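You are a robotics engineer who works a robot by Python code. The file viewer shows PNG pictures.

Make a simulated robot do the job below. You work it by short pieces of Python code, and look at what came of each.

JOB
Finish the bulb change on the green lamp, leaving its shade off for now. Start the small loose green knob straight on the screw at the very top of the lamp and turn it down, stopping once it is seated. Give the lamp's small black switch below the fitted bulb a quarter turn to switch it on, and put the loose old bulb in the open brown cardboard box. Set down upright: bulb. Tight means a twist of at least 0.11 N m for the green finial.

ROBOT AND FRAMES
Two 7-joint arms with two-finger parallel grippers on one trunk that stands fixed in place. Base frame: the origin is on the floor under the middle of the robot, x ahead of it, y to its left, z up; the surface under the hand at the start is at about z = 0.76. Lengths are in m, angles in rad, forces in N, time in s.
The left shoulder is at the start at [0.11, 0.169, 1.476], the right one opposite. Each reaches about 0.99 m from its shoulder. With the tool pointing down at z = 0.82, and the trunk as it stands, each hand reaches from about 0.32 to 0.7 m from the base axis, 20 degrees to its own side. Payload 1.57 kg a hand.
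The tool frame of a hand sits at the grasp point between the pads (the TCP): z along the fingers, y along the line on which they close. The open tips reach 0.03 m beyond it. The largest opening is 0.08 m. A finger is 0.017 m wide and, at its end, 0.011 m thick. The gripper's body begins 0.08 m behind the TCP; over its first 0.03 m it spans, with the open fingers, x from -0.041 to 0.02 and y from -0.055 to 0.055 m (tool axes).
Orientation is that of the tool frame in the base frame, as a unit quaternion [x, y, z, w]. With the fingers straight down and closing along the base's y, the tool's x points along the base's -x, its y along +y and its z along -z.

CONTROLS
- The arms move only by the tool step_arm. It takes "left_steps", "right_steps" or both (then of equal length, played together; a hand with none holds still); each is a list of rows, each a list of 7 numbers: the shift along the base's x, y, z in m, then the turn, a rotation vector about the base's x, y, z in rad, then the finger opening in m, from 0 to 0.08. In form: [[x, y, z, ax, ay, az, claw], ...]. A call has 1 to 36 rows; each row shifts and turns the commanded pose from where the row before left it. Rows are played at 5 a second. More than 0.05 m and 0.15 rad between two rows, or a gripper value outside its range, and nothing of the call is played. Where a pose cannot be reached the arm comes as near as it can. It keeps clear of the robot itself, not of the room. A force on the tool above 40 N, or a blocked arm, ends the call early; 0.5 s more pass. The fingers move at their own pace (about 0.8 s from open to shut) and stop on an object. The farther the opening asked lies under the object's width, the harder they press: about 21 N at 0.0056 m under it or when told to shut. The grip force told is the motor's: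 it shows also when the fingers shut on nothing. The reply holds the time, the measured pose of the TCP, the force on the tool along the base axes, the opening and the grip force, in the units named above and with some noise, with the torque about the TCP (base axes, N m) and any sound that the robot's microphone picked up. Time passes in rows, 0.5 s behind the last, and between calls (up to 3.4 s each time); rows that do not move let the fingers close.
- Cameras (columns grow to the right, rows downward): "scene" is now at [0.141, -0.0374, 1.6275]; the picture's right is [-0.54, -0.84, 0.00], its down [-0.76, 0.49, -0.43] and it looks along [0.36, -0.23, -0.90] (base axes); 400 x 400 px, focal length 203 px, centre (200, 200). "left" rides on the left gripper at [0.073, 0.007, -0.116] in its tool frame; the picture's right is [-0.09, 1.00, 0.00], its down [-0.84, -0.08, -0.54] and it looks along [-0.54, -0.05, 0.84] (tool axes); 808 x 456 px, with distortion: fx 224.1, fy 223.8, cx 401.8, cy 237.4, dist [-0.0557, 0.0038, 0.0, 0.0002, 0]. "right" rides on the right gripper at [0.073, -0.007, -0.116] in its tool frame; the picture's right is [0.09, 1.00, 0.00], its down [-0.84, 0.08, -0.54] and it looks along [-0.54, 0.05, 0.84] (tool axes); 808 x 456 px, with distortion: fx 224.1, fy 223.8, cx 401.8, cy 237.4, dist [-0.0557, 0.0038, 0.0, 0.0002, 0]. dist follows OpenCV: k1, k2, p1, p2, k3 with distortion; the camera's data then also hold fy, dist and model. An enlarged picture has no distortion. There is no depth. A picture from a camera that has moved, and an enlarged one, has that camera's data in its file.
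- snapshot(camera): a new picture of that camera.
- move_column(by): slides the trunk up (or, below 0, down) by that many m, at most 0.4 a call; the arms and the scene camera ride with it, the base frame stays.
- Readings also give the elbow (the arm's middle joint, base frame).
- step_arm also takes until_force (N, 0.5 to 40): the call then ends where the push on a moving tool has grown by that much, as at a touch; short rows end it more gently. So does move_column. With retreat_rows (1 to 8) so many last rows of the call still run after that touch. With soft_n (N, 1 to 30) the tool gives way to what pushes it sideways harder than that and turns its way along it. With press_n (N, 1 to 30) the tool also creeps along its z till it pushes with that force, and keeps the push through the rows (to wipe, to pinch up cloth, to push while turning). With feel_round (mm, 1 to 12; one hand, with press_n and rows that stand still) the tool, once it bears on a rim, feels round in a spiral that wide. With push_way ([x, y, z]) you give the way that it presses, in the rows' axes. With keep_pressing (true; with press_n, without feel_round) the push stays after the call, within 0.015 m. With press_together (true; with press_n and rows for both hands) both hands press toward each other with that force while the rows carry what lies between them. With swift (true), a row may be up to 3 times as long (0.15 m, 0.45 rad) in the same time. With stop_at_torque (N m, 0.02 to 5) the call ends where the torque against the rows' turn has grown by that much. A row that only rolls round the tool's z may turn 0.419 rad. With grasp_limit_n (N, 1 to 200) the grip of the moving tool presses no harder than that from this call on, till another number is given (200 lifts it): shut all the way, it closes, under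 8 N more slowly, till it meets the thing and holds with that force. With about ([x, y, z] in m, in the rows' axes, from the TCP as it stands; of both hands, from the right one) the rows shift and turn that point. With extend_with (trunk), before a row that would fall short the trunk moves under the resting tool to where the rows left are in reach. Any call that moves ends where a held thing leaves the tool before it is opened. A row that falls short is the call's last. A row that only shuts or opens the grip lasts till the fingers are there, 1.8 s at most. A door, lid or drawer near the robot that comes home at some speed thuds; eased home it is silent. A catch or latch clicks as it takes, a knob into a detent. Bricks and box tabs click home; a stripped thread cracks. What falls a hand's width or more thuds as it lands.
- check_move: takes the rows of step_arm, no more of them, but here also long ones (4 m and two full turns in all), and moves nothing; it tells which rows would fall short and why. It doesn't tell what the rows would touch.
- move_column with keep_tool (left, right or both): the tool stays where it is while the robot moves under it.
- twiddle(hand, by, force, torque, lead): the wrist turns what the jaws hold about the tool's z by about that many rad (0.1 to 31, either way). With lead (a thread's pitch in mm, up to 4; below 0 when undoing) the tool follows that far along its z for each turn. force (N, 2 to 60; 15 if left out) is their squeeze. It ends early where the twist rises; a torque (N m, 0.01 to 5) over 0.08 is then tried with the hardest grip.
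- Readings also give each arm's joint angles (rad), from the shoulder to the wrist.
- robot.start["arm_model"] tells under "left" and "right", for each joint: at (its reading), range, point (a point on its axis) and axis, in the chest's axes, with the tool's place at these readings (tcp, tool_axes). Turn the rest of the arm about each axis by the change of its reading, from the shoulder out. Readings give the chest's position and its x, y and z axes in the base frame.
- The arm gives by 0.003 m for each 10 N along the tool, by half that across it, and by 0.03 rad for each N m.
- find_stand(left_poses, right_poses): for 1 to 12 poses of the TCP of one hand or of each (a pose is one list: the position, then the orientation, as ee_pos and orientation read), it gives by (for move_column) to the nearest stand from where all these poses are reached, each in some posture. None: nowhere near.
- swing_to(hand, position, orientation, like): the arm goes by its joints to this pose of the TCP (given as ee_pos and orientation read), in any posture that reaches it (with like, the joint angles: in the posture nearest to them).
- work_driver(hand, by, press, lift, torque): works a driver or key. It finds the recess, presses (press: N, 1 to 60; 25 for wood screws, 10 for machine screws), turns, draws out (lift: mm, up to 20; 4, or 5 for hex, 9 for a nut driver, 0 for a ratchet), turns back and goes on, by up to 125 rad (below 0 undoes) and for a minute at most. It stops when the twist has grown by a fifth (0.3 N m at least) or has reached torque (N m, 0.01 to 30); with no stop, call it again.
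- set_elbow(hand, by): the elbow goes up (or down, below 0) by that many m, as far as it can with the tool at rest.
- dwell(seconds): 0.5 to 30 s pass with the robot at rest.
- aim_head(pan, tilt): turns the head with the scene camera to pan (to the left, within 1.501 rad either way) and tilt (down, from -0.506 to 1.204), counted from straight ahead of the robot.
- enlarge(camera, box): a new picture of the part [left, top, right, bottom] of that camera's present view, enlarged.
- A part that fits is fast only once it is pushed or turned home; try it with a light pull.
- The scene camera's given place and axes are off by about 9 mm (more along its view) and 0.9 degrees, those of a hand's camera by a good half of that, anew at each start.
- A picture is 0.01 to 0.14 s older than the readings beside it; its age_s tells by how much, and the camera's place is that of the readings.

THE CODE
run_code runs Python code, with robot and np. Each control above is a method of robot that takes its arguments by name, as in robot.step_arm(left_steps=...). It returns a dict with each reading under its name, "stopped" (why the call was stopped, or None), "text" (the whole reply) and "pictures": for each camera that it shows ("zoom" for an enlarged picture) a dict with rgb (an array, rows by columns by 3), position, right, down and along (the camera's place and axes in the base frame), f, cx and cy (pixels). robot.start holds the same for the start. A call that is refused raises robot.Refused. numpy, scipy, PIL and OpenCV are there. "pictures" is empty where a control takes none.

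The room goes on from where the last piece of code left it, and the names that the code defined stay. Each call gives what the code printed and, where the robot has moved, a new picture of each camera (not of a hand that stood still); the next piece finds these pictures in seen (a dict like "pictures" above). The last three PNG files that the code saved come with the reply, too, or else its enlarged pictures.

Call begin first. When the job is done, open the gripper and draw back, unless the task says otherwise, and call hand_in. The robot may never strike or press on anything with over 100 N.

Request:
begin()

```text
The code runs in /workdir/runs/start0.
clock: 0.0
left_ee_pos: [0.7052, 0.0978, 1.1061]
left_orientation: [-0.001, 1.0, 0.0, -0.001]
left_ft_force: [0.1, -1.3, 0.0]
left_torque: [-0.01, -0.03, 0.04]
left_grip_width: 0.0799
left_finger_force: 0.0
left_joint angles: [0.239, 0.494, -0.248, 0.138, -0.045, -0.682, 0.237]
left_elbow: [0.5174, 0.143, 1.3286]
right_ee_pos: [0.451, -0.5168, 0.9754]
right_orientation: [0.0, 1.0, 0.002, 0.0]
right_ft_force: [-0.7, -0.2, -0.8]
right_torque: [-0.07, 0.01, 0.0]
right_grip_width: 0.0801
right_finger_force: 0.0
right_joint angles: [1.382, 0.209, -0.588, 0.319, -1.011, -0.688, -1.075]
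right_elbow: [0.3564, -0.3481, 1.1916]
trunk travel left (down, up): [-0.789, 0.101]
chest position: [0.0025, -0.0007, 1.3894]
chest axes: [[1.0, 0.0, -0.003], [0.0, 1.0, 0.0009], [0.003, -0.0009, 1.0]]
head pan, tilt: [-0.571, 1.127]
at 0 s; pictures: scene, right, left
```

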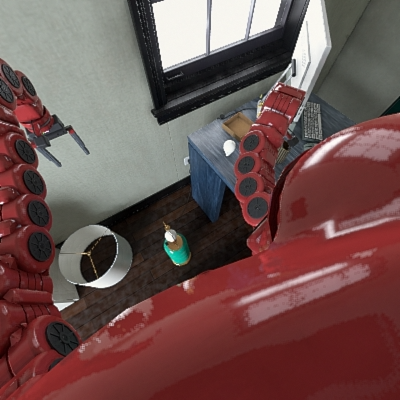

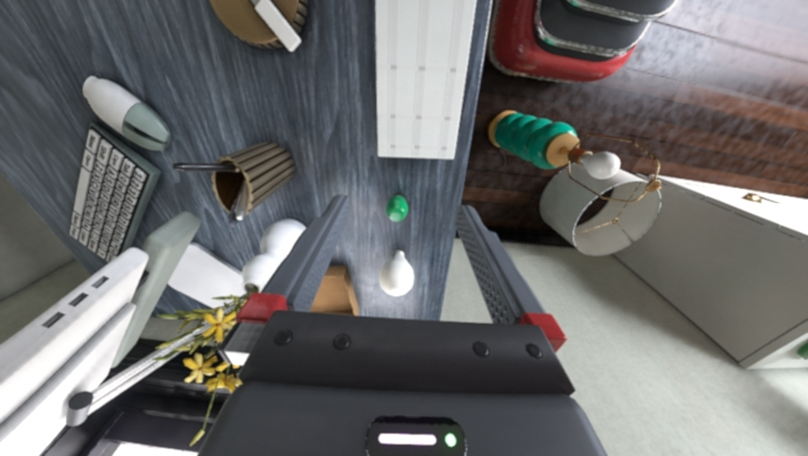

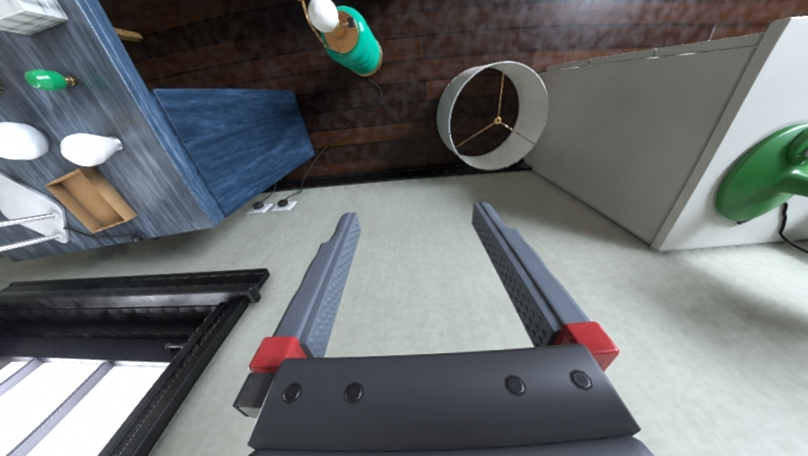

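```python
from PIL import Image
import cv2, json
print(robot.start.keys())
print(robot.start['arm_model'])
for k,v in robot.start['pictures'].items():
    print(k,{a:b for a,b in v.items() if a!='rgb'})
r=robot.enlarge(camera='scene',box=[140,200,220,280])
Image.fromarray(r['pictures']['zoom']['rgb']).save('a.png')
print(r['text'])
print({a:b for a,b in r['pictures']['zoom'].items() if a!='rgb'})
r=robot.enlarge(camera='right',box=[480,90,680,240])
Image.fromarray(r['pictures']['zoom']['rgb']).save('b.png')
r=robot.enlarge(camera='left',box=[0,40,200,240])
Image.fromarray(r['pictures']['zoom']['rgb']).save('c.png')
```

```text
dict_keys(['stopped', 'text', 'clock', 'left_ee_pos', 'left_orientation', 'left_ft_force', 'left_torque', 'left_grip_width', 'left_finger_force', 'left_joint angles', 'left_elbow', 'right_ee_pos', 'right_orientation', 'right_ft_force', 'right_torque', 'right_grip_width', 'right_finger_force', 'right_joint angles', 'right_elbow', 'trunk travel left (down, up)', 'chest position', 'chest axes', 'head pan, tilt', 'pictures', 'arm_model'])
{'left': {'at': [0.23824, 0.49463, -0.24853, 0.1384, -0.04608, -0.6819, 0.23702], 'range': [[-2.46091, 2.46091], [-0.41888, 0.64577], [-0.62832, 0.62832], [-0.29671, 0.64577], [-2.86234, 2.86234], [-0.68068, 0.68068], [-3.00197, 3.00197]], 'point': [[0.1055, 0.1706, 0.0857], [0.1794, 0.1883, -0.0814], [0.2925, 0.2012, -0.0908], [0.5109, 0.1451, -0.0604], [0.5606, 0.1331, -0.0338], [0.698, 0.1001, -0.0647], [0.6983, 0.1, -0.1247]], 'axis': [[-0.003, 0.0009, 1.0], [0.7081, -2.9152, 0.0046], [0.1623, 0.0426, 1.993], [-1.0165, -3.8652, 0.1654], [-0.8626, 0.2071, -0.4616], [-0.7012, -2.9169, 0.0016], [-0.0045, 0.0016, 1.0]], 'slides': [False, False, False, False, False, False, False], 'tcp': [0.699, 0.0997, -0.2797], 'tool_axes':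 [[-1.0, -0.0011, -0.0045], [-0.0011, 1.0, -0.0016], [0.0045, -0.0016, -1.0]]}, 'right': {'at': [1.38317, 0.20926, -0.58835, 0.31974, -1.01037, -0.68783, -1.076], 'range': [[-2.46091, 2.46091], [-0.41888, 0.64577], [-0.62832, 0.62832], [-0.29671, 0.64577], [-2.86234, 2.86234], [-0.68068, 0.68068], [-3.00197, 3.00197]], 'point': [[0.1055, -0.1681, 0.086], [0.1127, -0.203, -0.1079], [0.1559, -0.258, -0.193], [0.3527, -0.3467, -0.1934], [0.3767, -0.3913, -0.166], [0.4439, -0.5155, -0.1955], [0.4442, -0.5155, -0.2555]], 'axis': [[0.003, -0.0009, -1.0], [-2.9473, -0.5596, -0.0084], [-0.2984, 1.5891, -1.1772], [-1.0956, -2.4206, -2.99], [0.4161, -0.7753, 0.4752], [-2.6401, -1.4247, -0.0128], [0.0051, -0.0004, -1.0]], 'slides': [False, False, False, False, False, False, False], 'tcp': [0.4449, -0.5156, -0.4105], 'tool_axes': [[-1.0, 0.0, -0.0051], [0.0, 1.0, -0.0004], [0.0051, -0.0004, -1.0]]}}
scene {'position': array([ 0.141 , -0.0374,  1.6275]), 'right': array([-0.5402, -0.8416,  0.0009]), 'down': array([-0.7615,  0.4883, -0.4262]), 'along': array([ 0.3583, -0.2309, -0.9046]), 'f': 203.1, 'cx': 200.0, 'cy': 200.0, 'age_s': 0.053}
right {'position': array([ 0.3783, -0.5228,  1.0916]), 'right': array([-0.0923,  0.9958,  0.0012]), 'down': array([0.8373, 0.077 , 0.5413]), 'along': array([ 0.5389,  0.051 , -0.8408]), 'f': 224.1, 'cx': 401.8, 'cy': 237.4, 'fy': 223.8, 'dist': array([-0.0557,  0.0038,  0.    ,  0.0002,  0.    ]), 'model': 'radial', 'age_s': 0.03}
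left {'position': array([0.6323, 0.1052, 1.2215]), 'right': array([ 9.180e-02,  9.957e-01, -4.000e-04]), 'down': array([ 0.8378, -0.077 ,  0.5405]), 'along': array([ 0.5382, -0.0499, -0.8413]), 'f': 224.1, 'cx': 401.8, 'cy': 237.4, 'fy': 223.8, 'dist': array([-0.0557,  0.0038,  0.    ,  0.0002,  0.    ]), 'model': 'radial', 'age_s': 0.044}
5.00 times; it has an f, cx and cy of its own
{'position': array([ 0.141 , -0.0374,  1.6275]), 'right': array([-0.5402, -0.8416,  0.0009]), 'down': array([-0.7615,  0.4883, -0.4262]), 'along': array([ 0.3583, -0.2309, -0.9046]), 'f': 1015.3, 'cx': 300.0, 'cy': 0.0, 'age_s': 0.053}
at 0 s; pictures: a.png, b.png, c.png
```

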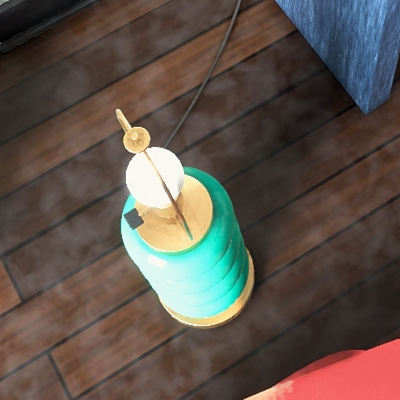

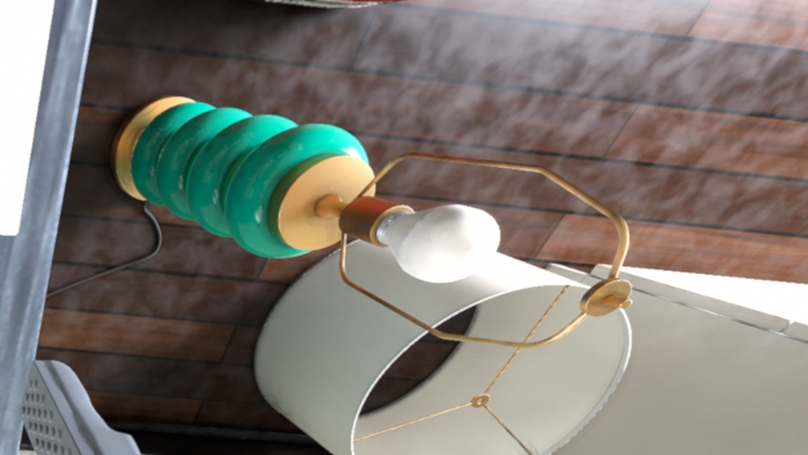

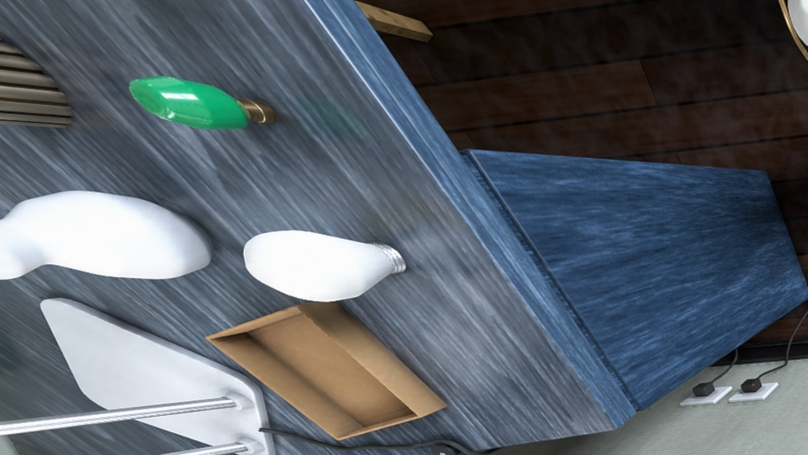

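```python
from scipy.spatial.transform import Rotation as Rot
np.set_printoptions(precision=4,suppress=True,linewidth=150)
def ray(p,u,v):
    if 'dist' in p and p.get('dist') is not None:
        K=np.array([[p['f'],0,p['cx']],[0,p.get('fy',p['f']),p['cy']],[0,0,1]])
        xy=cv2.undistortPointsIter(np.array([[[u,v]]],float),K,np.array(p['dist'],float),None,None,(cv2.TERM_CRITERIA_COUNT|cv2.TERM_CRITERIA_EPS,100,1e-9))[0,0]
    else:
        xy=np.array([(u-p['cx'])/p['f'],(v-p['cy'])/p.get('fy',p['f'])])
    d=xy[0]*np.array(p['right'])+xy[1]*np.array(p['down'])+np.array(p['along'])
    return np.array(p['position']),d/np.linalg.norm(d)
def proj(p,X):
    d=np.array(X)-np.array(p['position'])
    x,y,z=d@np.array(p['right']),d@np.array(p['down']),d@np.array(p['along'])
    x/=z;y/=z
    if 'dist' in p and p.get('dist') is not None:
        k1,k2,p1,p2,k3=p['dist'];r2=x*x+y*y
        s=1+k1*r2+k2*r2*r2+k3*r2**3
        x,y=x*s+2*p1*x*y+p2*(r2+2*x*x),y*s+p1*(r2+2*y*y)+2*p2*x*y
    return np.array([p['cx']+p['f']*x,p['cy']+p.get('fy',p['f'])*y])
def tri(rays):
    A=np.zeros((3,3));b=np.zeros(3)
    for o,d in rays:
        M=np.eye(3)-np.outer(d,d);A+=M;b+=M@o
    X=np.linalg.solve(A,b)
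    return X,[float(np.round(np.linalg.norm(np.cross(X-o,d)),4)) for o,d in rays]
def onz(p,u,v,z):
    o,d=ray(p,u,v);return o+d*(z-o[2])/d[2]
P0=robot.start['pictures']
S,R,L=P0['scene'],P0['right'],P0['left']
print('lamp top',tri([ray(S,140+136/5,200+136/5),ray(R,655,185)]))
print('lamp bulb',tri([ray(S,140+154/5,200+178/5),ray(R,604,165),ray(L,322,13)]))
print('lamp base',onz(S,140+208/5,200+285/5,0.02))
print('old bulb',tri([ray(S,229,147),ray(R,397,279),ray(L,84,149)]))
print('finial',tri([ray(R,398,208),ray(L,44,79)]))
print('finial base',tri([ray(R,398,199),ray(L,73,81)]))
print('bulb base',tri([ray(R,399,254),ray(L,121,144)]))
zs={}
for n,cam,box in [('a','right',[330,170,470,320]),('b','scene',[180,90,280,190])]:
    r=robot.enlarge(camera=cam,box=box); zs[n]=r['pictures']['zoom']
    Image.fromarray(zs[n]['rgb']).save(n+'.png')
```

```text
lamp top (array([ 0.458 , -0.065 ,  0.7348]), [0.0017, 0.0017])
lamp bulb (array([ 0.4583, -0.0548,  0.5966]), [0.0082, 0.0016, 0.0072])
lamp base [ 0.4447 -0.065   0.02  ]
old bulb (array([ 0.6327, -0.5133,  0.8185]), [0.0114, 0.007, 0.0068])
finial (array([ 0.5165, -0.515 ,  0.7982]), [0.0002, 0.0002])
finial base (array([ 0.5196, -0.515 ,  0.7567]), [0.0009, 0.0009])
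bulb base (array([ 0.6397, -0.5043,  0.7466]), [0.0017, 0.0017])
at 0 s; pictures: a.png, b.png
```

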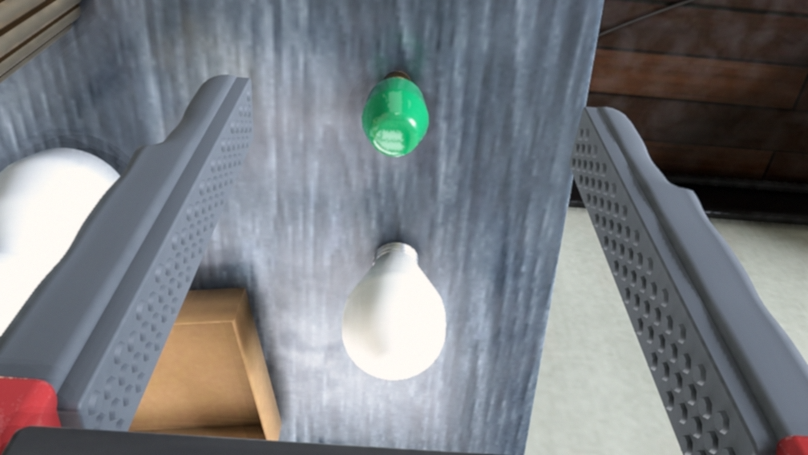

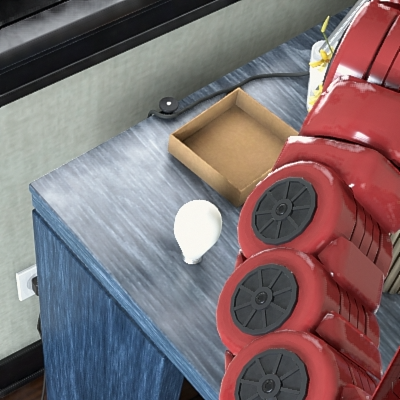

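```python
def yawq(a):  # tool down, yawed by a about base z
    return (Rot.from_rotvec([0,0,a])*Rot.from_quat([0,1,0,0])).as_quat()
def pose(p,q): return list(map(float,p))+list(map(float,q))
for name,p in [('finial',[0.519,-0.515,0.80]),('lamp',[0.458,-0.065,0.775]),('lamp hi',[0.458,-0.065,0.9]),('bulb',[0.638,-0.51,0.83]),('box',[0.72,-0.62,0.84])]:
    for a in [0,-0.8,0.8]:
        r=robot.find_stand(right_poses=[pose(p,yawq(a))])
        print(name,a,r['text'])
# switch, left hand pointing along -y
for roll in [0,np.pi/2,np.pi,-np.pi/2]:
    z=np.array([0,-1,0.]);x=np.array([0,0,1.]);y=np.cross(z,x)
    q=(Rot.from_matrix(np.c_[x,y,z])*Rot.from_rotvec([0,0,roll])).as_quat()
    print(roll,robot.find_stand(left_poses=[pose([0.458,-0.02,0.51],q)])['text'])
```

```text
finial 0 by: -0.2
finial -0.8 by: -0.2
finial 0.8 by: -0.2
lamp 0 by: 0.0
lamp -0.8 by: 0.0
lamp 0.8 by: 0.0
lamp hi 0 by: 0.0
lamp hi -0.8 by: 0.0
lamp hi 0.8 by: 0.0
bulb 0 by: None
bulb -0.8 by: None
bulb 0.8 by: None
box 0 by: None
box -0.8 by: None
box 0.8 by: None
0 by: -0.5
1.5707963267948966 by: -0.5
3.141592653589793 by: -0.5
-1.5707963267948966 by: -0.5
at 0 s; pictures: scene
```

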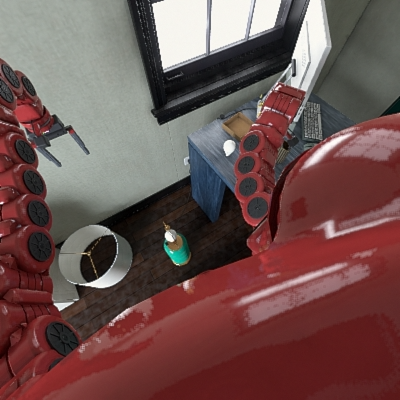

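```python
zb=zs['b']
for uv in [(168,137),(239,88),(238,190)]:
    print('rim',onz(zb,*uv,0.79))
print(tri([ray(zb,168,137),ray(L,137,215)]),tri([ray(zb,239,88),ray(L,92,234)]),tri([ray(zb,238,190),ray(L,79,168)]), onz(L,46,185,0.79))
def tiltq(az,tilt,roll=0):
    # tool z tilted from straight down toward azimuth az by tilt; fingers close horizontally (roll=0), camera above/behind
    return (Rot.from_rotvec([0,0,az])*Rot.from_rotvec([0,-tilt,0])*Rot.from_quat([0,1,0,0])*Rot.from_rotvec([0,0,roll])).as_quat()
print(Rot.from_quat(tiltq(-0.6,0.8)).as_matrix())
for name,p in [('bulb',[0.638,-0.51,0.83]),('box',[0.74,-0.63,0.835])]:
    for t in [0.3,0.5,0.7,0.9,1.1,1.3,1.57]:
        print(name,t,[robot.find_stand(right_poses=[pose(p,tiltq(az,t))])['text'] for az in (-0.2,-0.6,-0.9)])
```

```text
rim [ 0.7969 -0.6038  0.79  ]
rim [ 0.8189 -0.744   0.79  ]
rim [ 0.6691 -0.6276  0.79  ]
(array([ 0.8219, -0.6284,  0.7366]), [0.0143, 0.0143]) (array([ 0.8408, -0.7677,  0.76  ]), [0.0019, 0.0019]) (array([ 0.6756, -0.637 ,  0.7684]), [0.0067, 0.0067]) [ 0.6912 -0.7199  0.79  ]
[[-0.575   0.5646  0.5921]
 [ 0.3934  0.8253 -0.405 ]
 [-0.7174  0.     -0.6967]]
bulb 0.3 ['by: -0.2', 'by: -0.2', 'by: -0.2']
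bulb 0.5 ['by: -0.2', 'by: -0.2', 'by: -0.2']
bulb 0.7 ['by: -0.2', 'by: -0.1', 'by: -0.2']
bulb 0.9 ['by: -0.2', 'by: -0.1', 'by: -0.2']
bulb 1.1 ['by: -0.2', 'by: -0.2', 'by: -0.2']
bulb 1.3 ['by: -0.2', 'by: -0.2', 'by: -0.2']
bulb 1.57 ['by: -0.3', 'by: -0.2', 'by: -0.2']
box 0.3 ['by: None', 'by: None', 'by: None']
box 0.5 ['by: None', 'by: None', 'by: None']
box 0.7 ['by: None', 'by: -0.3', 'by: None']
box 0.9 ['by: -0.4', 'by: -0.4', 'by: -0.5']
box 1.1 ['by: -0.5', 'by: -0.4', 'by: -0.4']
box 1.3 ['by: -0.5', 'by: -0.4', 'by: -0.4']
box 1.57 ['by: -0.5', 'by: -0.4', 'by: -0.5']
at 0 s; pictures: scene
```

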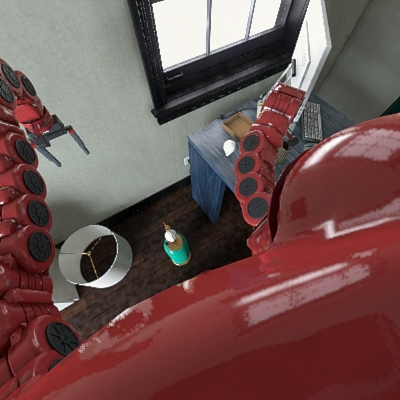

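```python
ST={}
def upd(r):
    for k,v in r.items():
        if k not in('pictures','text'): ST[k]=v
    return r
upd(robot.start)
def cur(h): return np.array(ST[h+'_ee_pos']),Rot.from_quat(ST[h+'_orientation'])
GR={'left':0.08,'right':0.08}
def rows_to(h,p,q=None,step=0.03,rstep=0.12,claw=None,n=None):
    p0,R0=cur(h)
    d=np.array(p)-p0
    rv=np.zeros(3) if q is None else (Rot.from_quat(q)*R0.inv()).as_rotvec()
    if n is None: n=int(max(1,np.ceil(np.linalg.norm(d)/step),np.ceil(np.linalg.norm(rv)/rstep)))
    c=GR[h] if claw is None else claw
    return [list(map(float,np.r_[d/n,rv/n,c]))]*n
def brief(r,h):
    print(f"t={r.get('clock')} stop={r.get('stopped')} pos={r[h+'_ee_pos']} q={r[h+'_orientation']} F={r[h+'_ft_force']} T={r[h+'_torque']} w={r[h+'_grip_width']} ff={r[h+'_finger_force']}")
def step(h,rows,quiet=False,**kw):
    r=upd(robot.step_arm(**{h+'_steps':[list(map(float,x)) for x in rows]},**kw))
    GR[h]=rows[-1][6]
    if not quiet or r['stopped']: brief(r,h)
    return r
def goto(h,p,q=None,step_=0.03,rstep=0.12,claw=None,check=True,quiet=False,**kw):
    rows=rows_to(h,p,q,step_,rstep,claw)
    if check:
        n=len(rows); rr=rows if n<=36 else rows_to(h,p,q,claw=claw,n=36)
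        c=robot.check_move(**{h+'_steps':rr})
        if 'short' in c['text'] and 'no row' not in c['text'].lower():
            print('CHECK:',c['text']); return None
    while rows:
        r=step(h,rows[:36],quiet=quiet,**kw); rows=rows[36:]
        if r['stopped']: break
    return r
print(robot.check_move(right_steps=[[0,0,0.02,0,0,0,0.08]])['text'])
print(robot.check_move(right_steps=[[0.3,0,0.0,0,0,0,0.08]])['text'])
r=upd(robot.move_column(by=-0.2,keep_tool='right'))
print(r['text'])
r=robot.snapshot(camera='right'); print(r['text']); print(r.keys())
```

```text
right hand would fall short: row 1 (row 1: joint 3, 6 at its end (1 is at the shoulder); short by 0.008 m and 0.0 rad; the last pose is in reach with the trunk moved by 0.05 m; with extend_with the robot looks for a place from which the rows are in reach)
right hand would fall short: row 1 (row 1: the arm can't take that pose from this posture; short by 0.141 m and 0.0 rad; no clear posture reaches the last pose from here; with extend_with the robot looks for a place from which the rows are in reach)
clock: 1.0
left_ee_pos: [0.7053, 0.0964, 1.0945]
left_orientation: [-0.001, 1.0, 0.0, -0.001]
left_ft_force: [0.1, -0.6, -0.7]
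left_torque: [0.02, -0.03, 0.02]
left_grip_width: 0.0799
left_finger_force: 0.0
left_joint angles: [0.237, 0.496, -0.248, 0.136, -0.045, -0.681, 0.239]
left_elbow: [0.5151, 0.1431, 1.3165]
right_ee_pos: [0.451, -0.517, 0.9756]
right_orientation: [0.0, 1.0, 0.002, 0.0]
right_ft_force: [1.1, -0.1, 0.0]
right_torque: [0.05, 0.01, 0.01]
right_grip_width: 0.0801
right_finger_force: 0.1
right_joint angles: [1.431, 0.211, -0.623, 0.309, -1.049, -0.688, -1.065]
right_elbow: [0.3566, -0.3483, 1.1959]
right hand out of reach, approached as far as the arm can: row 1
trunk travel left (down, up): [-0.777, 0.113]
chest position: [0.0035, -0.0011, 1.3797]
chest axes: [[1.0, 0.0, -0.0029], [0.0, 1.0, 0.0009], [0.0029, -0.0009, 1.0]]
head pan, tilt: [-0.571, 1.127]
taken
dict_keys(['stopped', 'text', 'taken', 'pictures'])
at 1 s; pictures: scene, left
```

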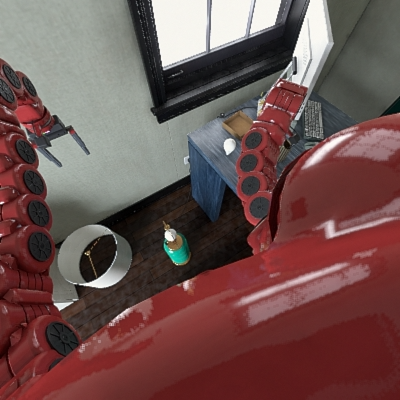

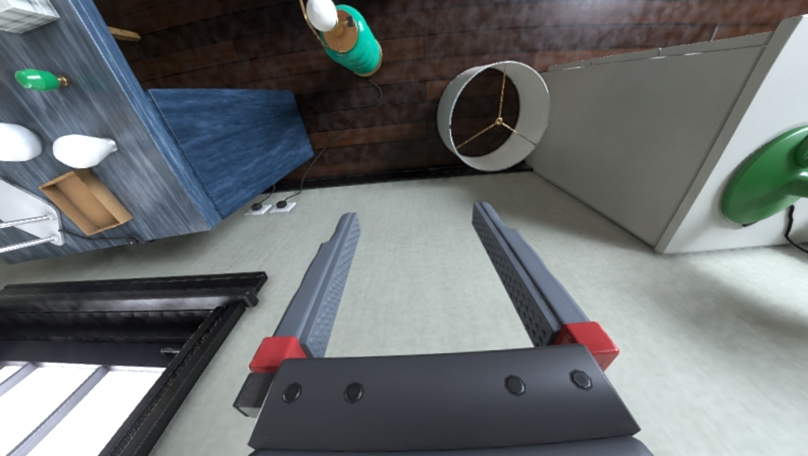

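```python
from scipy.optimize import least_squares
AM=robot.start['arm_model']
def fk_chest(h,qs,pts=False):
    m=AM[h];Rm=np.eye(3);t=np.zeros(3);P=[]
    for i in range(7):
        p=np.array(m['point'][i]);a=np.array(m['axis'][i])
        P.append(Rm@p+t)
        Ri=cv2.Rodrigues(a*(qs[i]-m['at'][i]))[0]
        t=Rm@(p-Ri@p)+t;Rm=Rm@Ri
    pos=Rm@np.array(m['tcp'])+t; ax=Rm@np.array(m['tool_axes']).T
    return (pos,ax,np.array(P)) if pts else (pos,ax)
def fk(h,qs,cz=None):
    c=np.array(ST['chest position']).copy();A=np.array(ST['chest axes']).T
    if cz is not None:c[2]=cz
    p,ax,P=fk_chest(h,qs,True)
    return c+A@p,A@ax,(A@P.T).T+c
print(fk('right',ST['right_joint angles'])[:2])
rng=np.random.default_rng(0)
def ik(h,p,q,cz=None,q0=None,tries=6,margin=0.0):
    lo,hi=np.array(AM[h]['range']).T
    lo=lo+margin;hi=hi-margin
    Rt=Rot.from_quat(q).as_matrix();best=None
    for k in range(tries):
        s=np.clip(q0,lo+1e-4,hi-1e-4) if (q0 is not None and k==0) else lo+(hi-lo)*(0.15+0.7*rng.random(7))
        def f(x):
            pp,ax,_=fk(h,x,cz)
            return np.r_[pp-p,0.2*cv2.Rodrigues(ax@Rt.T)[0].ravel(),1e-4*(x-s)]
        r=least_squares(f,s,bounds=(lo,hi),max_nfev=60)
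        e=np.linalg.norm(r.fun[:6])
        if best is None or e<best[0]:best=(e,r.x)
        if e<5e-4:break
    return best
import time
t0=time.time()
for cz in [1.38,1.33,1.28,1.23,1.18,1.13]:
    out=[]
    for z in [0.80,0.85,0.9]:
        e,x=ik('right',np.array([0.519,-0.515,z]),yawq(-0.7),cz,ST['right_joint angles'],tries=3)
        out.append(round(e,4))
        if z==0.8:x0=x
    print(cz,out,x0)
print(time.time()-t0)
```

```text
(array([ 0.4433, -0.5199,  0.9787]), array([[-1.    ,  0.0038,  0.0023],
       [ 0.0038,  1.    , -0.0002],
       [-0.0023, -0.0002, -1.    ]]))
1.38 [np.float64(0.0403), np.float64(0.0241), np.float64(0.0116)] [ 0.9139  0.2446 -0.1123  0.2052 -0.1551 -0.4787 -0.0624]
1.33 [np.float64(0.0241), np.float64(0.0116), np.float64(0.0026)] [ 0.9094  0.2769 -0.1151  0.2051 -0.1493 -0.527  -0.0524]
1.28 [np.float64(0.0116), np.float64(0.0026), np.float64(0.0)] [ 0.907   0.3097 -0.1174  0.2051 -0.1398 -0.5735 -0.0445]
1.23 [np.float64(0.0026), np.float64(0.0), np.float64(0.0)] [ 0.9063  0.3429 -0.1191  0.2052 -0.1269 -0.6171 -0.0378]
1.18 [np.float64(0.0), np.float64(0.0), np.float64(0.0)] [ 1.0968  0.3579 -0.2818  0.216  -0.2828 -0.6634 -0.0076]
1.13 [np.float64(0.0), np.float64(0.0), np.float64(0.005)] [ 1.1732  0.4005 -0.3314  0.1946 -0.2518 -0.6802  0.04  ]
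6.772454261779785
at 1 s; pictures: none, as the robot has not moved
```

```python
VIEWS=[]
def snap(h,tag='',save=None):
    r0=upd(robot.dwell(seconds=0.5))
    p=robot.snapshot(camera=h)['pictures'][h]
    v=dict(p); v['h']=h; v['tag']=tag; v['tcp']=np.array(r0[h+'_ee_pos']); v['q']=np.array(r0[h+'_orientation']); v['w']=r0[h+'_grip_width']
    VIEWS.append(v)
    if save: Image.fromarray(p['rgb']).save(save)
    return v
print(robot.check_move(right_steps=rows_to('right',[0.45,-0.50,0.95],yawq(-0.7)))['text'])
snap('right','desk')
for p,q in [([0.45,-0.50,0.95],yawq(-0.7)),([0.49,-0.44,0.94],yawq(-1.4))]:
    r=goto('right',p,q)
    if r is None: break
    v=snap('right','desk',save=f'v{len(VIEWS)}.png'); print(v['tcp'],v['q'],v['position'],ST['right_joint angles'],ST['chest position'])
```

```text
every row is in reach
t=3.3 stop=None pos=[0.4488, -0.4993, 0.9508] q=[0.343, 0.939, -0.001, 0.0] F=[-0.1, 0.1, 0.9] T=[0.03, 0.0, -0.02] w=0.0801 ff=0.0
[ 0.4491 -0.4997  0.9504] [ 0.343  0.939 -0.001  0.   ] [ 0.3894 -0.4572  1.0668] [1.281, 0.188, -0.56, 0.351, -1.037, -0.686, -0.414] [0.0037, -0.001, 1.3797]
t=6.3 stop=None pos=[0.4901, -0.439, 0.9417] q=[0.645, 0.764, -0.001, -0.004] F=[-0.9, 0.4, -0.1] T=[0.01, -0.04, -0.02] w=0.0801 ff=0.1
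[ 0.4902 -0.4388  0.9416] [ 0.644  0.765 -0.002 -0.004] [ 0.4713 -0.3663  1.0588] [1.105, 0.176, -0.559, 0.361, -1.058, -0.682, 0.419] [0.0038, -0.0008, 1.3797]
at 7 s; pictures: scene, right, v1.png, v2.png
```

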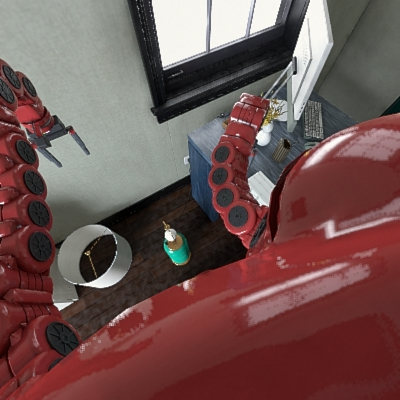

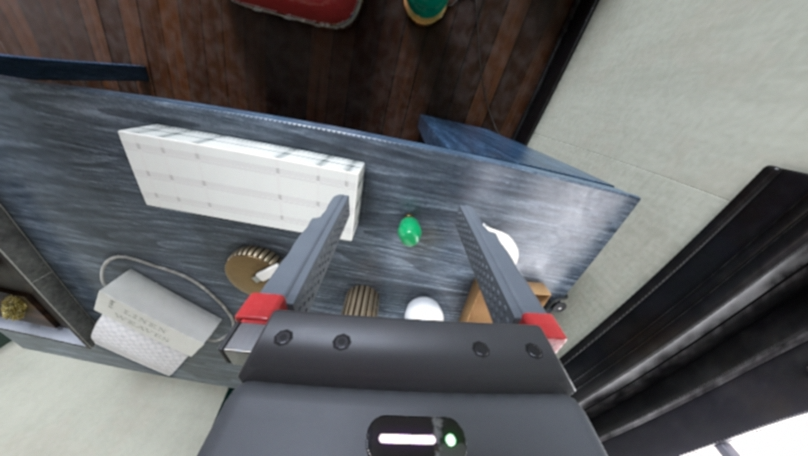

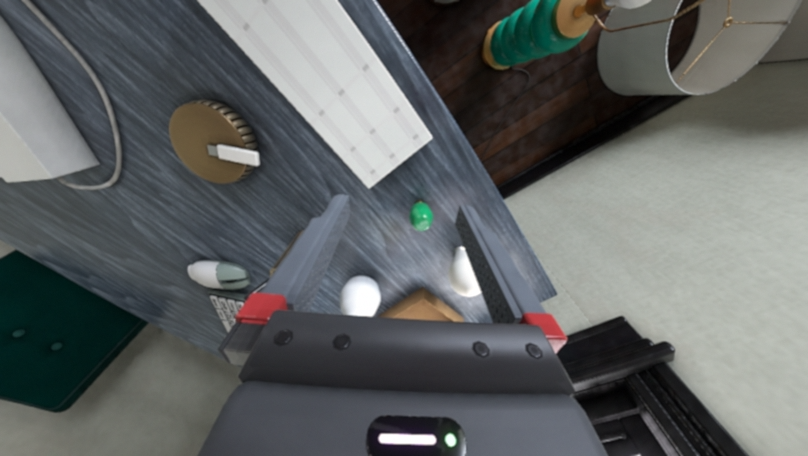

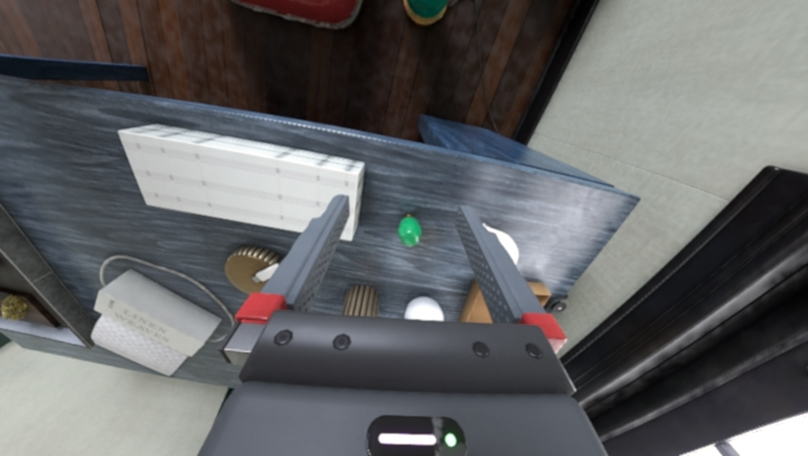

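```python
for p,q in [([0.53,-0.45,0.95],tiltq(-1.0,0.35)),([0.57,-0.52,0.97],tiltq(-0.7,0.25)),([0.47,-0.50,0.92],tiltq(-0.3,0.5)),([0.45,-0.53,0.91],tiltq(0.5,0.15))]:
    r=goto('right',p,q)
    if r is None: continue
    v=snap('right','desk',save=f'v{len(VIEWS)}.png'); print(v['tcp'],v['q'],v['position'],ST['right_joint angles'],ST['chest position'])
```

```text
t=8.5 stop=None pos=[0.5299, -0.4494, 0.9493] q=[0.471, 0.864, -0.082, 0.155] F=[-0.8, 0.7, -0.2] T=[0.01, -0.03, 0.02] w=0.0801 ff=0.2
[ 0.5297 -0.4492  0.9497] [ 0.47   0.865 -0.082  0.156] [ 0.4634 -0.3616  1.0322] [0.916, 0.138, -0.627, 0.426, -1.285, -0.555, -0.051] [0.0038, -0.0001, 1.3503]
t=10.1 stop=None pos=[0.5704, -0.5192, 0.9689] q=[0.34, 0.932, -0.044, 0.113] F=[-0.2, 0.4, 0.0] T=[-0.01, 0.02, -0.01] w=0.0801 ff=0.0
[ 0.5703 -0.5223  0.9694] [ 0.34   0.932 -0.042  0.116] [ 0.4891 -0.4609  1.0645] [1.204, 0.267, -0.494, 0.284, -0.705, -0.613, -0.08] [0.0043, -0.0018, 1.3615]
t=11.9 stop=None pos=[0.4701, -0.4984, 0.9211] q=[0.146, 0.958, -0.036, 0.246] F=[-0.1, 0.9, 0.0] T=[-0.03, 0.01, 0.01] w=0.0801 ff=0.0
[ 0.4702 -0.4985  0.9214] [ 0.147  0.958 -0.036  0.245] [ 0.3539 -0.4698  0.9874] [1.131, 0.075, -0.504, 0.504, -0.656, -0.602, -1.073] [0.0043, -0.0012, 1.3662]
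t=15.2 stop=None pos=[0.4489, -0.5286, 0.9104] q=[-0.247, 0.966, 0.02, 0.072] F=[-0.7, 1.0, 0.7] T=[0.02, 0.0, 0.02] w=0.0801 ff=0.1
[ 0.4493 -0.529   0.91  ] [-0.246  0.966  0.019  0.072] [ 0.3739 -0.5784  1.0144] [1.379, 0.194, -0.457, 0.332, -0.646, -0.667, -1.597] [0.0047, -0.0016, 1.3775]
at 16 s; pictures: scene, right, v4.png, v5.png, v6.png
```

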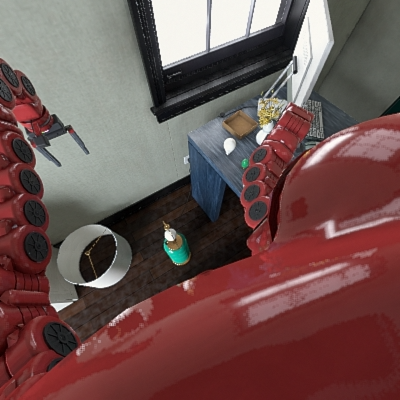

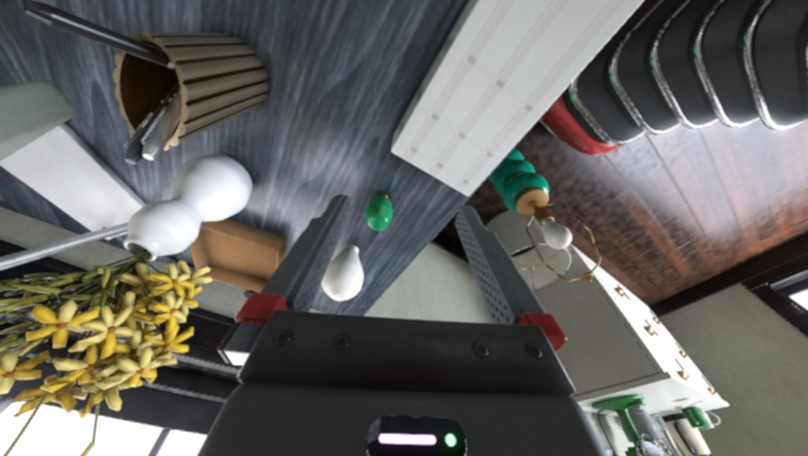

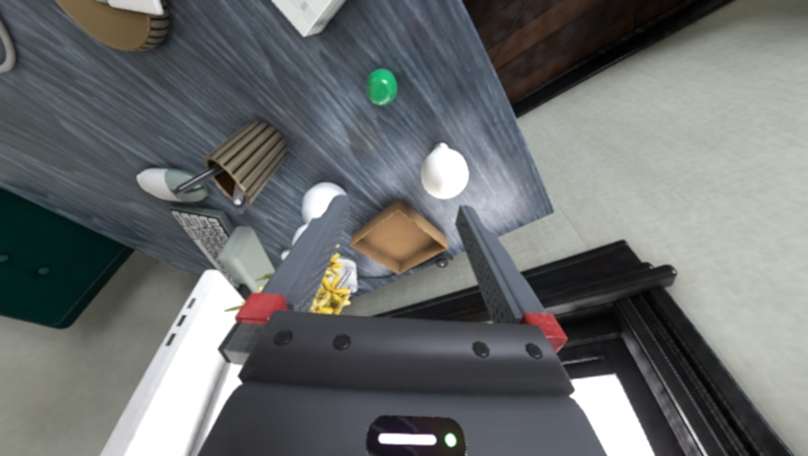

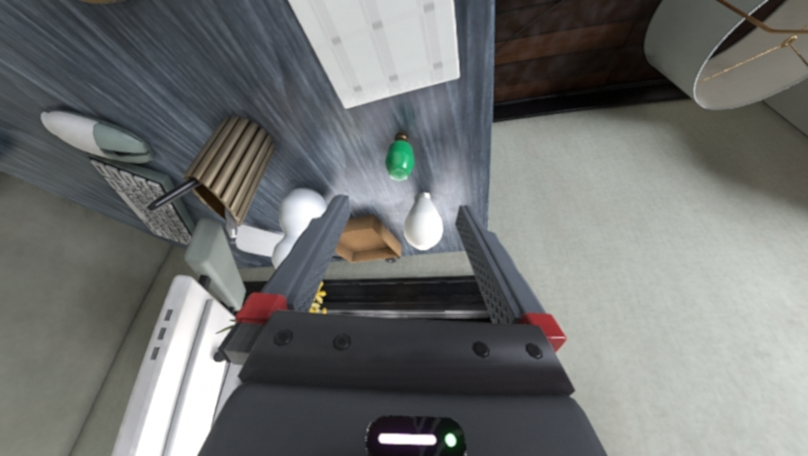

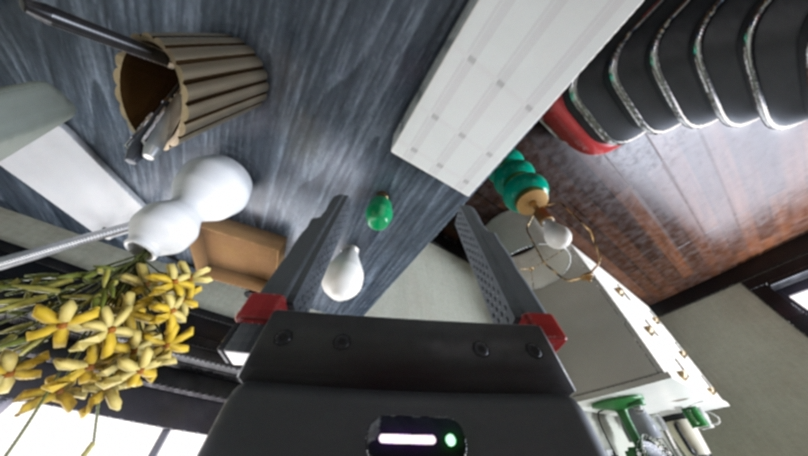

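```python
def camR(v): 
    M=np.c_[v['right'],v['down'],v['along']];U,_,Vt=np.linalg.svd(M);return U@Vt
CAL={'right':np.zeros(6),'left':np.zeros(6)}
def corr(v,h=None,c=None):
    h=h or v.get('h'); c=CAL[h] if c is None else c
    Rm=camR(v); w=dict(v); w['position']=np.array(v['position'])+Rm@c[:3]
    Rn=Rm@cv2.Rodrigues(np.array(c[3:],float))[0]
    w['right'],w['down'],w['along']=Rn[:,0],Rn[:,1],Rn[:,2]; return w
def projN(p,X):
    d=np.asarray(X)-np.array(p['position'])
    x,y,z=d@np.array(p['right']),d@np.array(p['down']),d@np.array(p['along'])
    x=x/z;y=y/z
    if p.get('dist') is not None:
        k1,k2,p1,p2,k3=p['dist'];r2=x*x+y*y
        s=1+k1*r2+k2*r2*r2+k3*r2**3
        x,y=x*s+2*p1*x*y+p2*(r2+2*x*x),y*s+p1*(r2+2*y*y)+2*p2*x*y
    return np.stack([p['cx']+p['f']*x,p['cy']+p.get('fy',p['f'])*y],-1),z
def handmask():
    m=np.full((456,808),255,np.uint8)
    cv2.fillPoly(m,[np.array([(185,456),(210,340),(235,285),(325,185),(358,185),(352,240),(318,305),(490,312),(450,225),(452,195),(485,198),(575,310),(585,385),(620,456)])],0)
    return m
HM=handmask()
def ortho(v,z,x0,x1,y0,y1,res):
    xs=np.arange(x0,x1,res);ys=np.arange(y0,y1,res)
    X,Y=np.meshgrid(xs,ys)
    P=np.stack([X,Y,np.full_like(X,z)],-1)
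    uv,dz=projN(v,P); uv=uv.astype(np.float32); 
    d=P-np.array(v['position']); ang=dz/np.linalg.norm(d,axis=-1)
    uv[ang<0.35]=-10
    im=cv2.remap(v['rgb'],uv[...,0],uv[...,1],cv2.INTER_CUBIC)
    m=cv2.remap(HM,uv[...,0],uv[...,1],cv2.INTER_NEAREST) if v['rgb'].shape[1]==808 and v.get('dist') is not None else None
    return im,m,uv
sift=cv2.SIFT_create(nfeatures=6000,contrastThreshold=0.01)
def feats(v,z=0.755,box=(0.15,0.9,-0.9,-0.4),res=0.0008):
    out=[]
    g=cv2.cvtColor(v['rgb'],cv2.COLOR_RGB2GRAY)
    k,d=sift.detectAndCompute(g,HM)
    out.append((np.array([p.pt for p in k])-0.25,d))
    im,m,uv=ortho(v,z,*box,res)
    m=cv2.erode(m,np.ones((15,15),np.uint8))
    k,d=sift.detectAndCompute(cv2.cvtColor(im,cv2.COLOR_RGB2GRAY),m)
    pts=np.array([p.pt for p in k])-0.25
    P=np.c_[box[0]+pts[:,0]*res,box[2]+pts[:,1]*res,np.full(len(pts),z)]
    out.append((projN(v,P)[0],d))
    return out
def raysN(p,uv):
    if p.get('dist') is not None:
        K=np.array([[p['f'],0,p['cx']],[0,p.get('fy',p['f']),p['cy']],[0,0,1]])
        xy=cv2.undistortPointsIter(np.array(uv,float).reshape(-1,1,2),K,np.array(p['dist'],float),None,None,(3,100,1e-9))[:,0]
    else:
        xy=(np.array(uv,float)-[p['cx'],p['cy']])/[p['f'],p.get('fy',p['f'])]
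    d=np.c_[xy,np.ones(len(xy))];return d/np.linalg.norm(d,axis=1,keepdims=True)
def matchall(vs,F):
    M=[];bf=cv2.BFMatcher()
    for i in range(len(vs)):
        for j in range(i+1,len(vs)):
            A=[];B=[]
            for (pa,da),(pb,db) in zip(F[i],F[j]):
                for m in bf.knnMatch(da,db,k=2):
                    if len(m)==2 and m[0].distance<0.75*m[1].distance: A.append(pa[m[0].queryIdx]);B.append(pb[m[0].trainIdx])
            if len(A)>3: M.append((i,j,raysN(vs[i],A),raysN(vs[j],B)))
    return M
def epi(vs,M,c,dv=None):
    cs=[]
    for k,v in enumerate(vs):
        w=corr(v,c=c+(dv[k] if dv is not None else 0)); cs.append((w['position'],np.c_[w['right'],w['down'],w['along']]))
    out=[]
    for i,j,a,b in M:
        t=cs[j][0]-cs[i][0];t=t/np.linalg.norm(t);A=a@cs[i][1].T;B=b@cs[j][1].T
        na=np.cross(t,A);nb=np.cross(t,B)
        out.append(224*np.sum(na*B,1)/np.sqrt(np.sum(na**2,1)+np.sum(nb**2,1)+1e-9))
    return out
def calib(vs,M,c0=np.zeros(6)):
    c=c0.copy();dv=np.zeros((len(vs),6))
    for thr in (6,2.5,1.2):
        e=epi(vs,M,c,dv);Mi=[(i,j,a[abs(x)<thr],b[abs(x)<thr]) for (i,j,a,b),x in zip(M,e)]
        def f(x):
            d=x[6:].reshape(-1,6)
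            r=np.concatenate(epi(vs,Mi,x[:6],d))/0.4
            r=np.sign(r)*np.sqrt(np.log1p(r*r))
            return np.r_[r,x[:3]/0.004,x[3:6]/0.008,(d[:,:3]/0.0004).ravel(),(d[:,3:]/0.001).ravel()]
        s=least_squares(f,np.r_[c,dv.ravel()],x_scale=0.001);c=s.x[:6];dv=s.x[6:].reshape(-1,6)
        e=np.concatenate(epi(vs,Mi,c,dv));print(thr,len(e),np.median(abs(e)),c)
    print('sd',np.sqrt(np.diag(np.linalg.inv(s.jac.T@s.jac)))[:6]);print(dv)
    return c,dv
vs=[v for v in VIEWS if v['h']=='right']
F=[feats(v) for v in vs];M=matchall(vs,F);print([(i,j,len(a)) for i,j,a,b in M])
c,dv=calib(vs,M);CAL['right']=c
```

```text
code9:28: RuntimeWarning: overflow encountered in cast
  uv,dz=projN(v,P); uv=uv.astype(np.float32);
[(0, 1, 435), (0, 2, 215), (0, 3, 192), (0, 4, 360), (0, 5, 372), (0, 6, 454), (1, 2, 231), (1, 3, 295), (1, 4, 380), (1, 5, 241), (1, 6, 139), (2, 3, 494), (2, 4, 226), (2, 5, 122), (2, 6, 116), (3, 4, 344), (3, 5, 153), (3, 6, 139), (4, 5, 297), (4, 6, 227), (5, 6, 151)]
6 4300 0.1273861374396767 [-0.0009  0.0039 -0.0054 -0.0058 -0.0005 -0.0022]
2.5 4151 0.12188788955075962 [-0.0009  0.0039 -0.0055 -0.0057 -0.0006 -0.0022]
1.2 4034 0.11651447409035198 [-0.0009  0.0039 -0.0055 -0.0058 -0.0004 -0.0023]
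sd [0.0004 0.0007 0.0008 0.001  0.0014 0.0015]
[[-0.0005 -0.0004 -0.0004 -0.0001 -0.0007 -0.0004]
 [ 0.0004 -0.0002  0.0001  0.0004  0.0006 -0.0013]
 [ 0.0003 -0.      0.0007 -0.002   0.0011 -0.0009]
 [-0.0001  0.0006 -0.0008  0.0006  0.0002 -0.0003]
 [-0.0003 -0.0002  0.0003  0.0007 -0.0001  0.0014]
 [ 0.0007  0.0002 -0.0004 -0.0003 -0.0008  0.0008]
 [-0.0004  0.      0.0005  0.0006 -0.0003  0.0006]]
at 16 s; pictures: none, as the robot has not moved
```

```python
cv_=[corr(v,c=CAL['right']+dv[k]) for k,v in enumerate(vs)]
e=epi(vs,M,CAL['right'],dv);PTS=[]
for (i,j,a,b),x in zip(M,e):
    for aa,bb,xx in zip(a,b,x):
        if abs(xx)<0.5:
            A=camR(cv_[i])@aa;B=camR(cv_[j])@bb
            if A@B<np.cos(0.15): PTS.append(tri([(cv_[i]['position'],A),(cv_[j]['position'],B)])[0])
PTS=np.array(PTS);s=PTS[(abs(PTS[:,2]-0.757)<0.015)&(PTS[:,0]>0.4)&(PTS[:,0]<0.85)]
print(len(s),np.percentile(s[:,2],[10,25,50,75,90]))
def virt(v,X,half=0.05,N=300,up=np.array([0,0,1.])):
    # virtual pinhole camera at v's place, looking at X, upright
    o=np.array(v['position']);al=np.array(X)-o;D=np.linalg.norm(al);al/=D
    rt=np.cross(al,up);rt/=np.linalg.norm(rt);dn=np.cross(al,rt);f=N/2*D/half
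    u,w=np.meshgrid(np.arange(N),np.arange(N))
    P=o+al+((u-N/2)/f)[...,None]*rt+((w-N/2)/f)[...,None]*dn
    uv=projN(v,P)[0].astype(np.float32)
    return dict(rgb=cv2.remap(v['rgb'],uv[...,0],uv[...,1],cv2.INTER_CUBIC),position=o,right=rt,down=dn,along=al,f=f,cx=N/2,cy=N/2)
def mosaic(ims,cols,name):
    h,w=ims[0].shape[:2];rows=-(-len(ims)//cols);o=np.zeros((rows*h,cols*w,3),np.uint8)
    for k,im in enumerate(ims):o[k//cols*h:k//cols*h+h,k%cols*w:k%cols*w+w]=im
    Image.fromarray(o).save(name)
fv=[virt(v,[0.519,-0.515,0.79]) for v in cv_]
mosaic([x['rgb'] for x in fv],4,'a.png')
bv=[virt(v,[0.638,-0.51,0.81],0.08) for v in cv_]
mosaic([x['rgb'] for x in bv],4,'b.png')
```

```text
1755 [0.7622 0.7628 0.7633 0.7638 0.7645]
at 16 s; pictures: a.png, b.png
```

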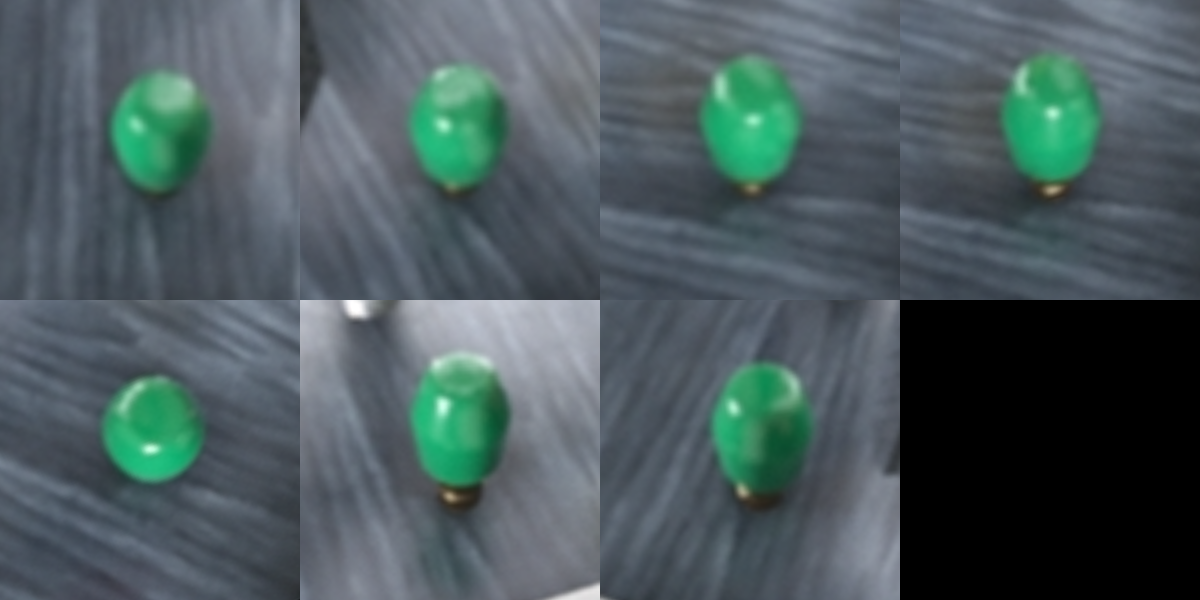

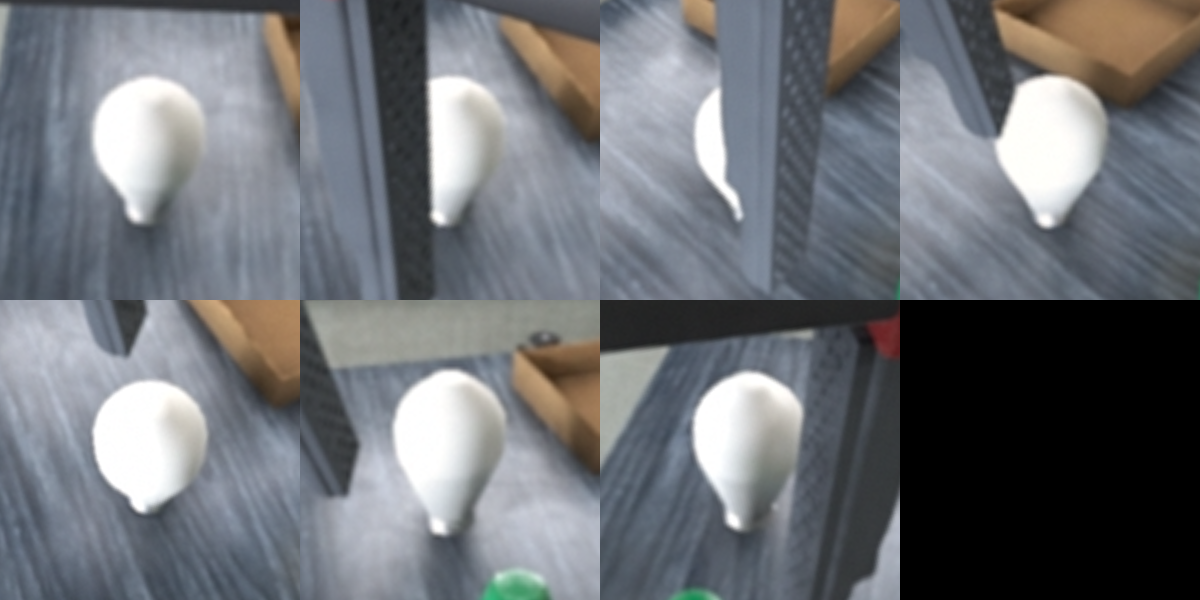

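```python
def green_contour(im,thr=None):
    f=im.astype(float);g=f[...,1]-f[...,0]
    g=cv2.GaussianBlur(g,(0,0),1)
    m=(g>(thr or 45)).astype(np.uint8)
    m=cv2.morphologyEx(m,cv2.MORPH_OPEN,np.ones((5,5),np.uint8))
    cs,_=cv2.findContours(m,cv2.RETR_EXTERNAL,cv2.CHAIN_APPROX_NONE)
    c=max(cs,key=cv2.contourArea);return cv2.convexHull(c)[:,0].astype(float)
TH=np.linspace(0,2*np.pi,48,endpoint=False);DIRS=np.c_[np.cos(TH),np.sin(TH)]
def revolve(base,axis,hs,rs,n=48):
    axis=axis/np.linalg.norm(axis);a=np.cross(axis,[1,0,0.]);a/=np.linalg.norm(a);b=np.cross(axis,a)
    t=np.linspace(0,2*np.pi,n,endpoint=False);ring=np.cos(t)[:,None]*a+np.sin(t)[:,None]*b
    return (base+np.array(hs)[:,None,None]*axis+np.array(rs)[:,None,None]*ring).reshape(-1,3)
H=[(green_contour(x['rgb'])@DIRS.T).max(0) for x in fv]
def f(x):
    hs=np.linspace(x[2],x[3],7);P=revolve(np.array([x[0],x[1],0]),np.array([0,0,1.]),hs,x[4:])
    return np.r_[np.concatenate([(projN(v,P)[0]@DIRS.T).max(0)-h for v,h in zip(fv,H)]),np.diff(x[4:],3)*500]
s=least_squares(f,[0.519,-0.515,0.775,0.82,0.009,0.013,0.0155,0.016,0.0155,0.013,0.009],loss='soft_l1',x_scale=0.001)
print(s.x,np.std(s.fun));FIN=s.x.copy()
print([np.round(np.mean(s.fun[k*48:k*48+48]*DIRS[:,0])*2,2) for k in range(7)])
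```

```text
[ 0.5199 -0.5178  0.7808  0.821   0.0095  0.0136  0.0148  0.0157  0.0158  0.0142  0.0115] 1.848693109583891
[np.float64(1.54), np.float64(0.24), np.float64(-0.23), np.float64(-0.25), np.float64(0.21), np.float64(0.8), np.float64(-0.13)]
at 16 s; pictures: none, as the robot has not moved
```

```python
def zoom(h,X,px=60,tag='',save=None):
    p=robot.snapshot(camera=h)['pictures'][h];p=dict(p);p['h']=h
    u,v=projN(corr(p),np.array(X))[0]
    a=px;b=px*456/808
    box=[float(np.clip(u-a,0,808-2*a)),float(np.clip(v-b,0,456-2*b))];box+= [box[0]+2*a,box[1]+2*b]
    z=dict(robot.enlarge(camera=h,box=[int(round(t)) for t in box])['pictures']['zoom']);z['h']=h;z['tag']=tag
    ZO.append(z)
    if save:Image.fromarray(z['rgb']).save(save)
    return z
ZO=[]
goto('right',[0.45,-0.45,0.92],yawq(0.2))
goto('right',[0.44,-0.25,0.88],yawq(0.6))
v=snap('right','lamp');zoom('right',[0.458,-0.065,0.73],67,'screw','a.png')
r=goto('right',[0.455,-0.10,0.82],yawq(1.2))
v=snap('right','lamp');zoom('right',[0.458,-0.065,0.73],67,'screw','b.png')
print(ST['right_joint angles'],ST['chest position'])
```

```text
t=16.8 stop=None pos=[0.4479, -0.4516, 0.9193] q=[-0.102, 0.995, -0.002, 0.004] F=[0.4, 0.1, 0.1] T=[-0.02, 0.0, 0.0] w=0.0801 ff=0.0
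t=18.9 stop=None pos=[0.4409, -0.2495, 0.8795] q=[-0.293, 0.956, 0.001, -0.005] F=[-0.3, 0.8, 0.3] T=[-0.04, 0.01, 0.01] w=0.0801 ff=0.1
t=21.8 stop=None pos=[0.4577, -0.099, 0.8199] q=[-0.567, 0.824, 0.0, 0.003] F=[-0.1, 0.0, 0.1] T=[0.02, 0.01, -0.01] w=0.0801 ff=0.1
[0.136, 0.017, -0.538, 0.464, -1.098, -0.583, -1.597] [0.0042, 0.0003, 1.3752]
at 22 s; pictures: scene, right, a.png, b.png
```

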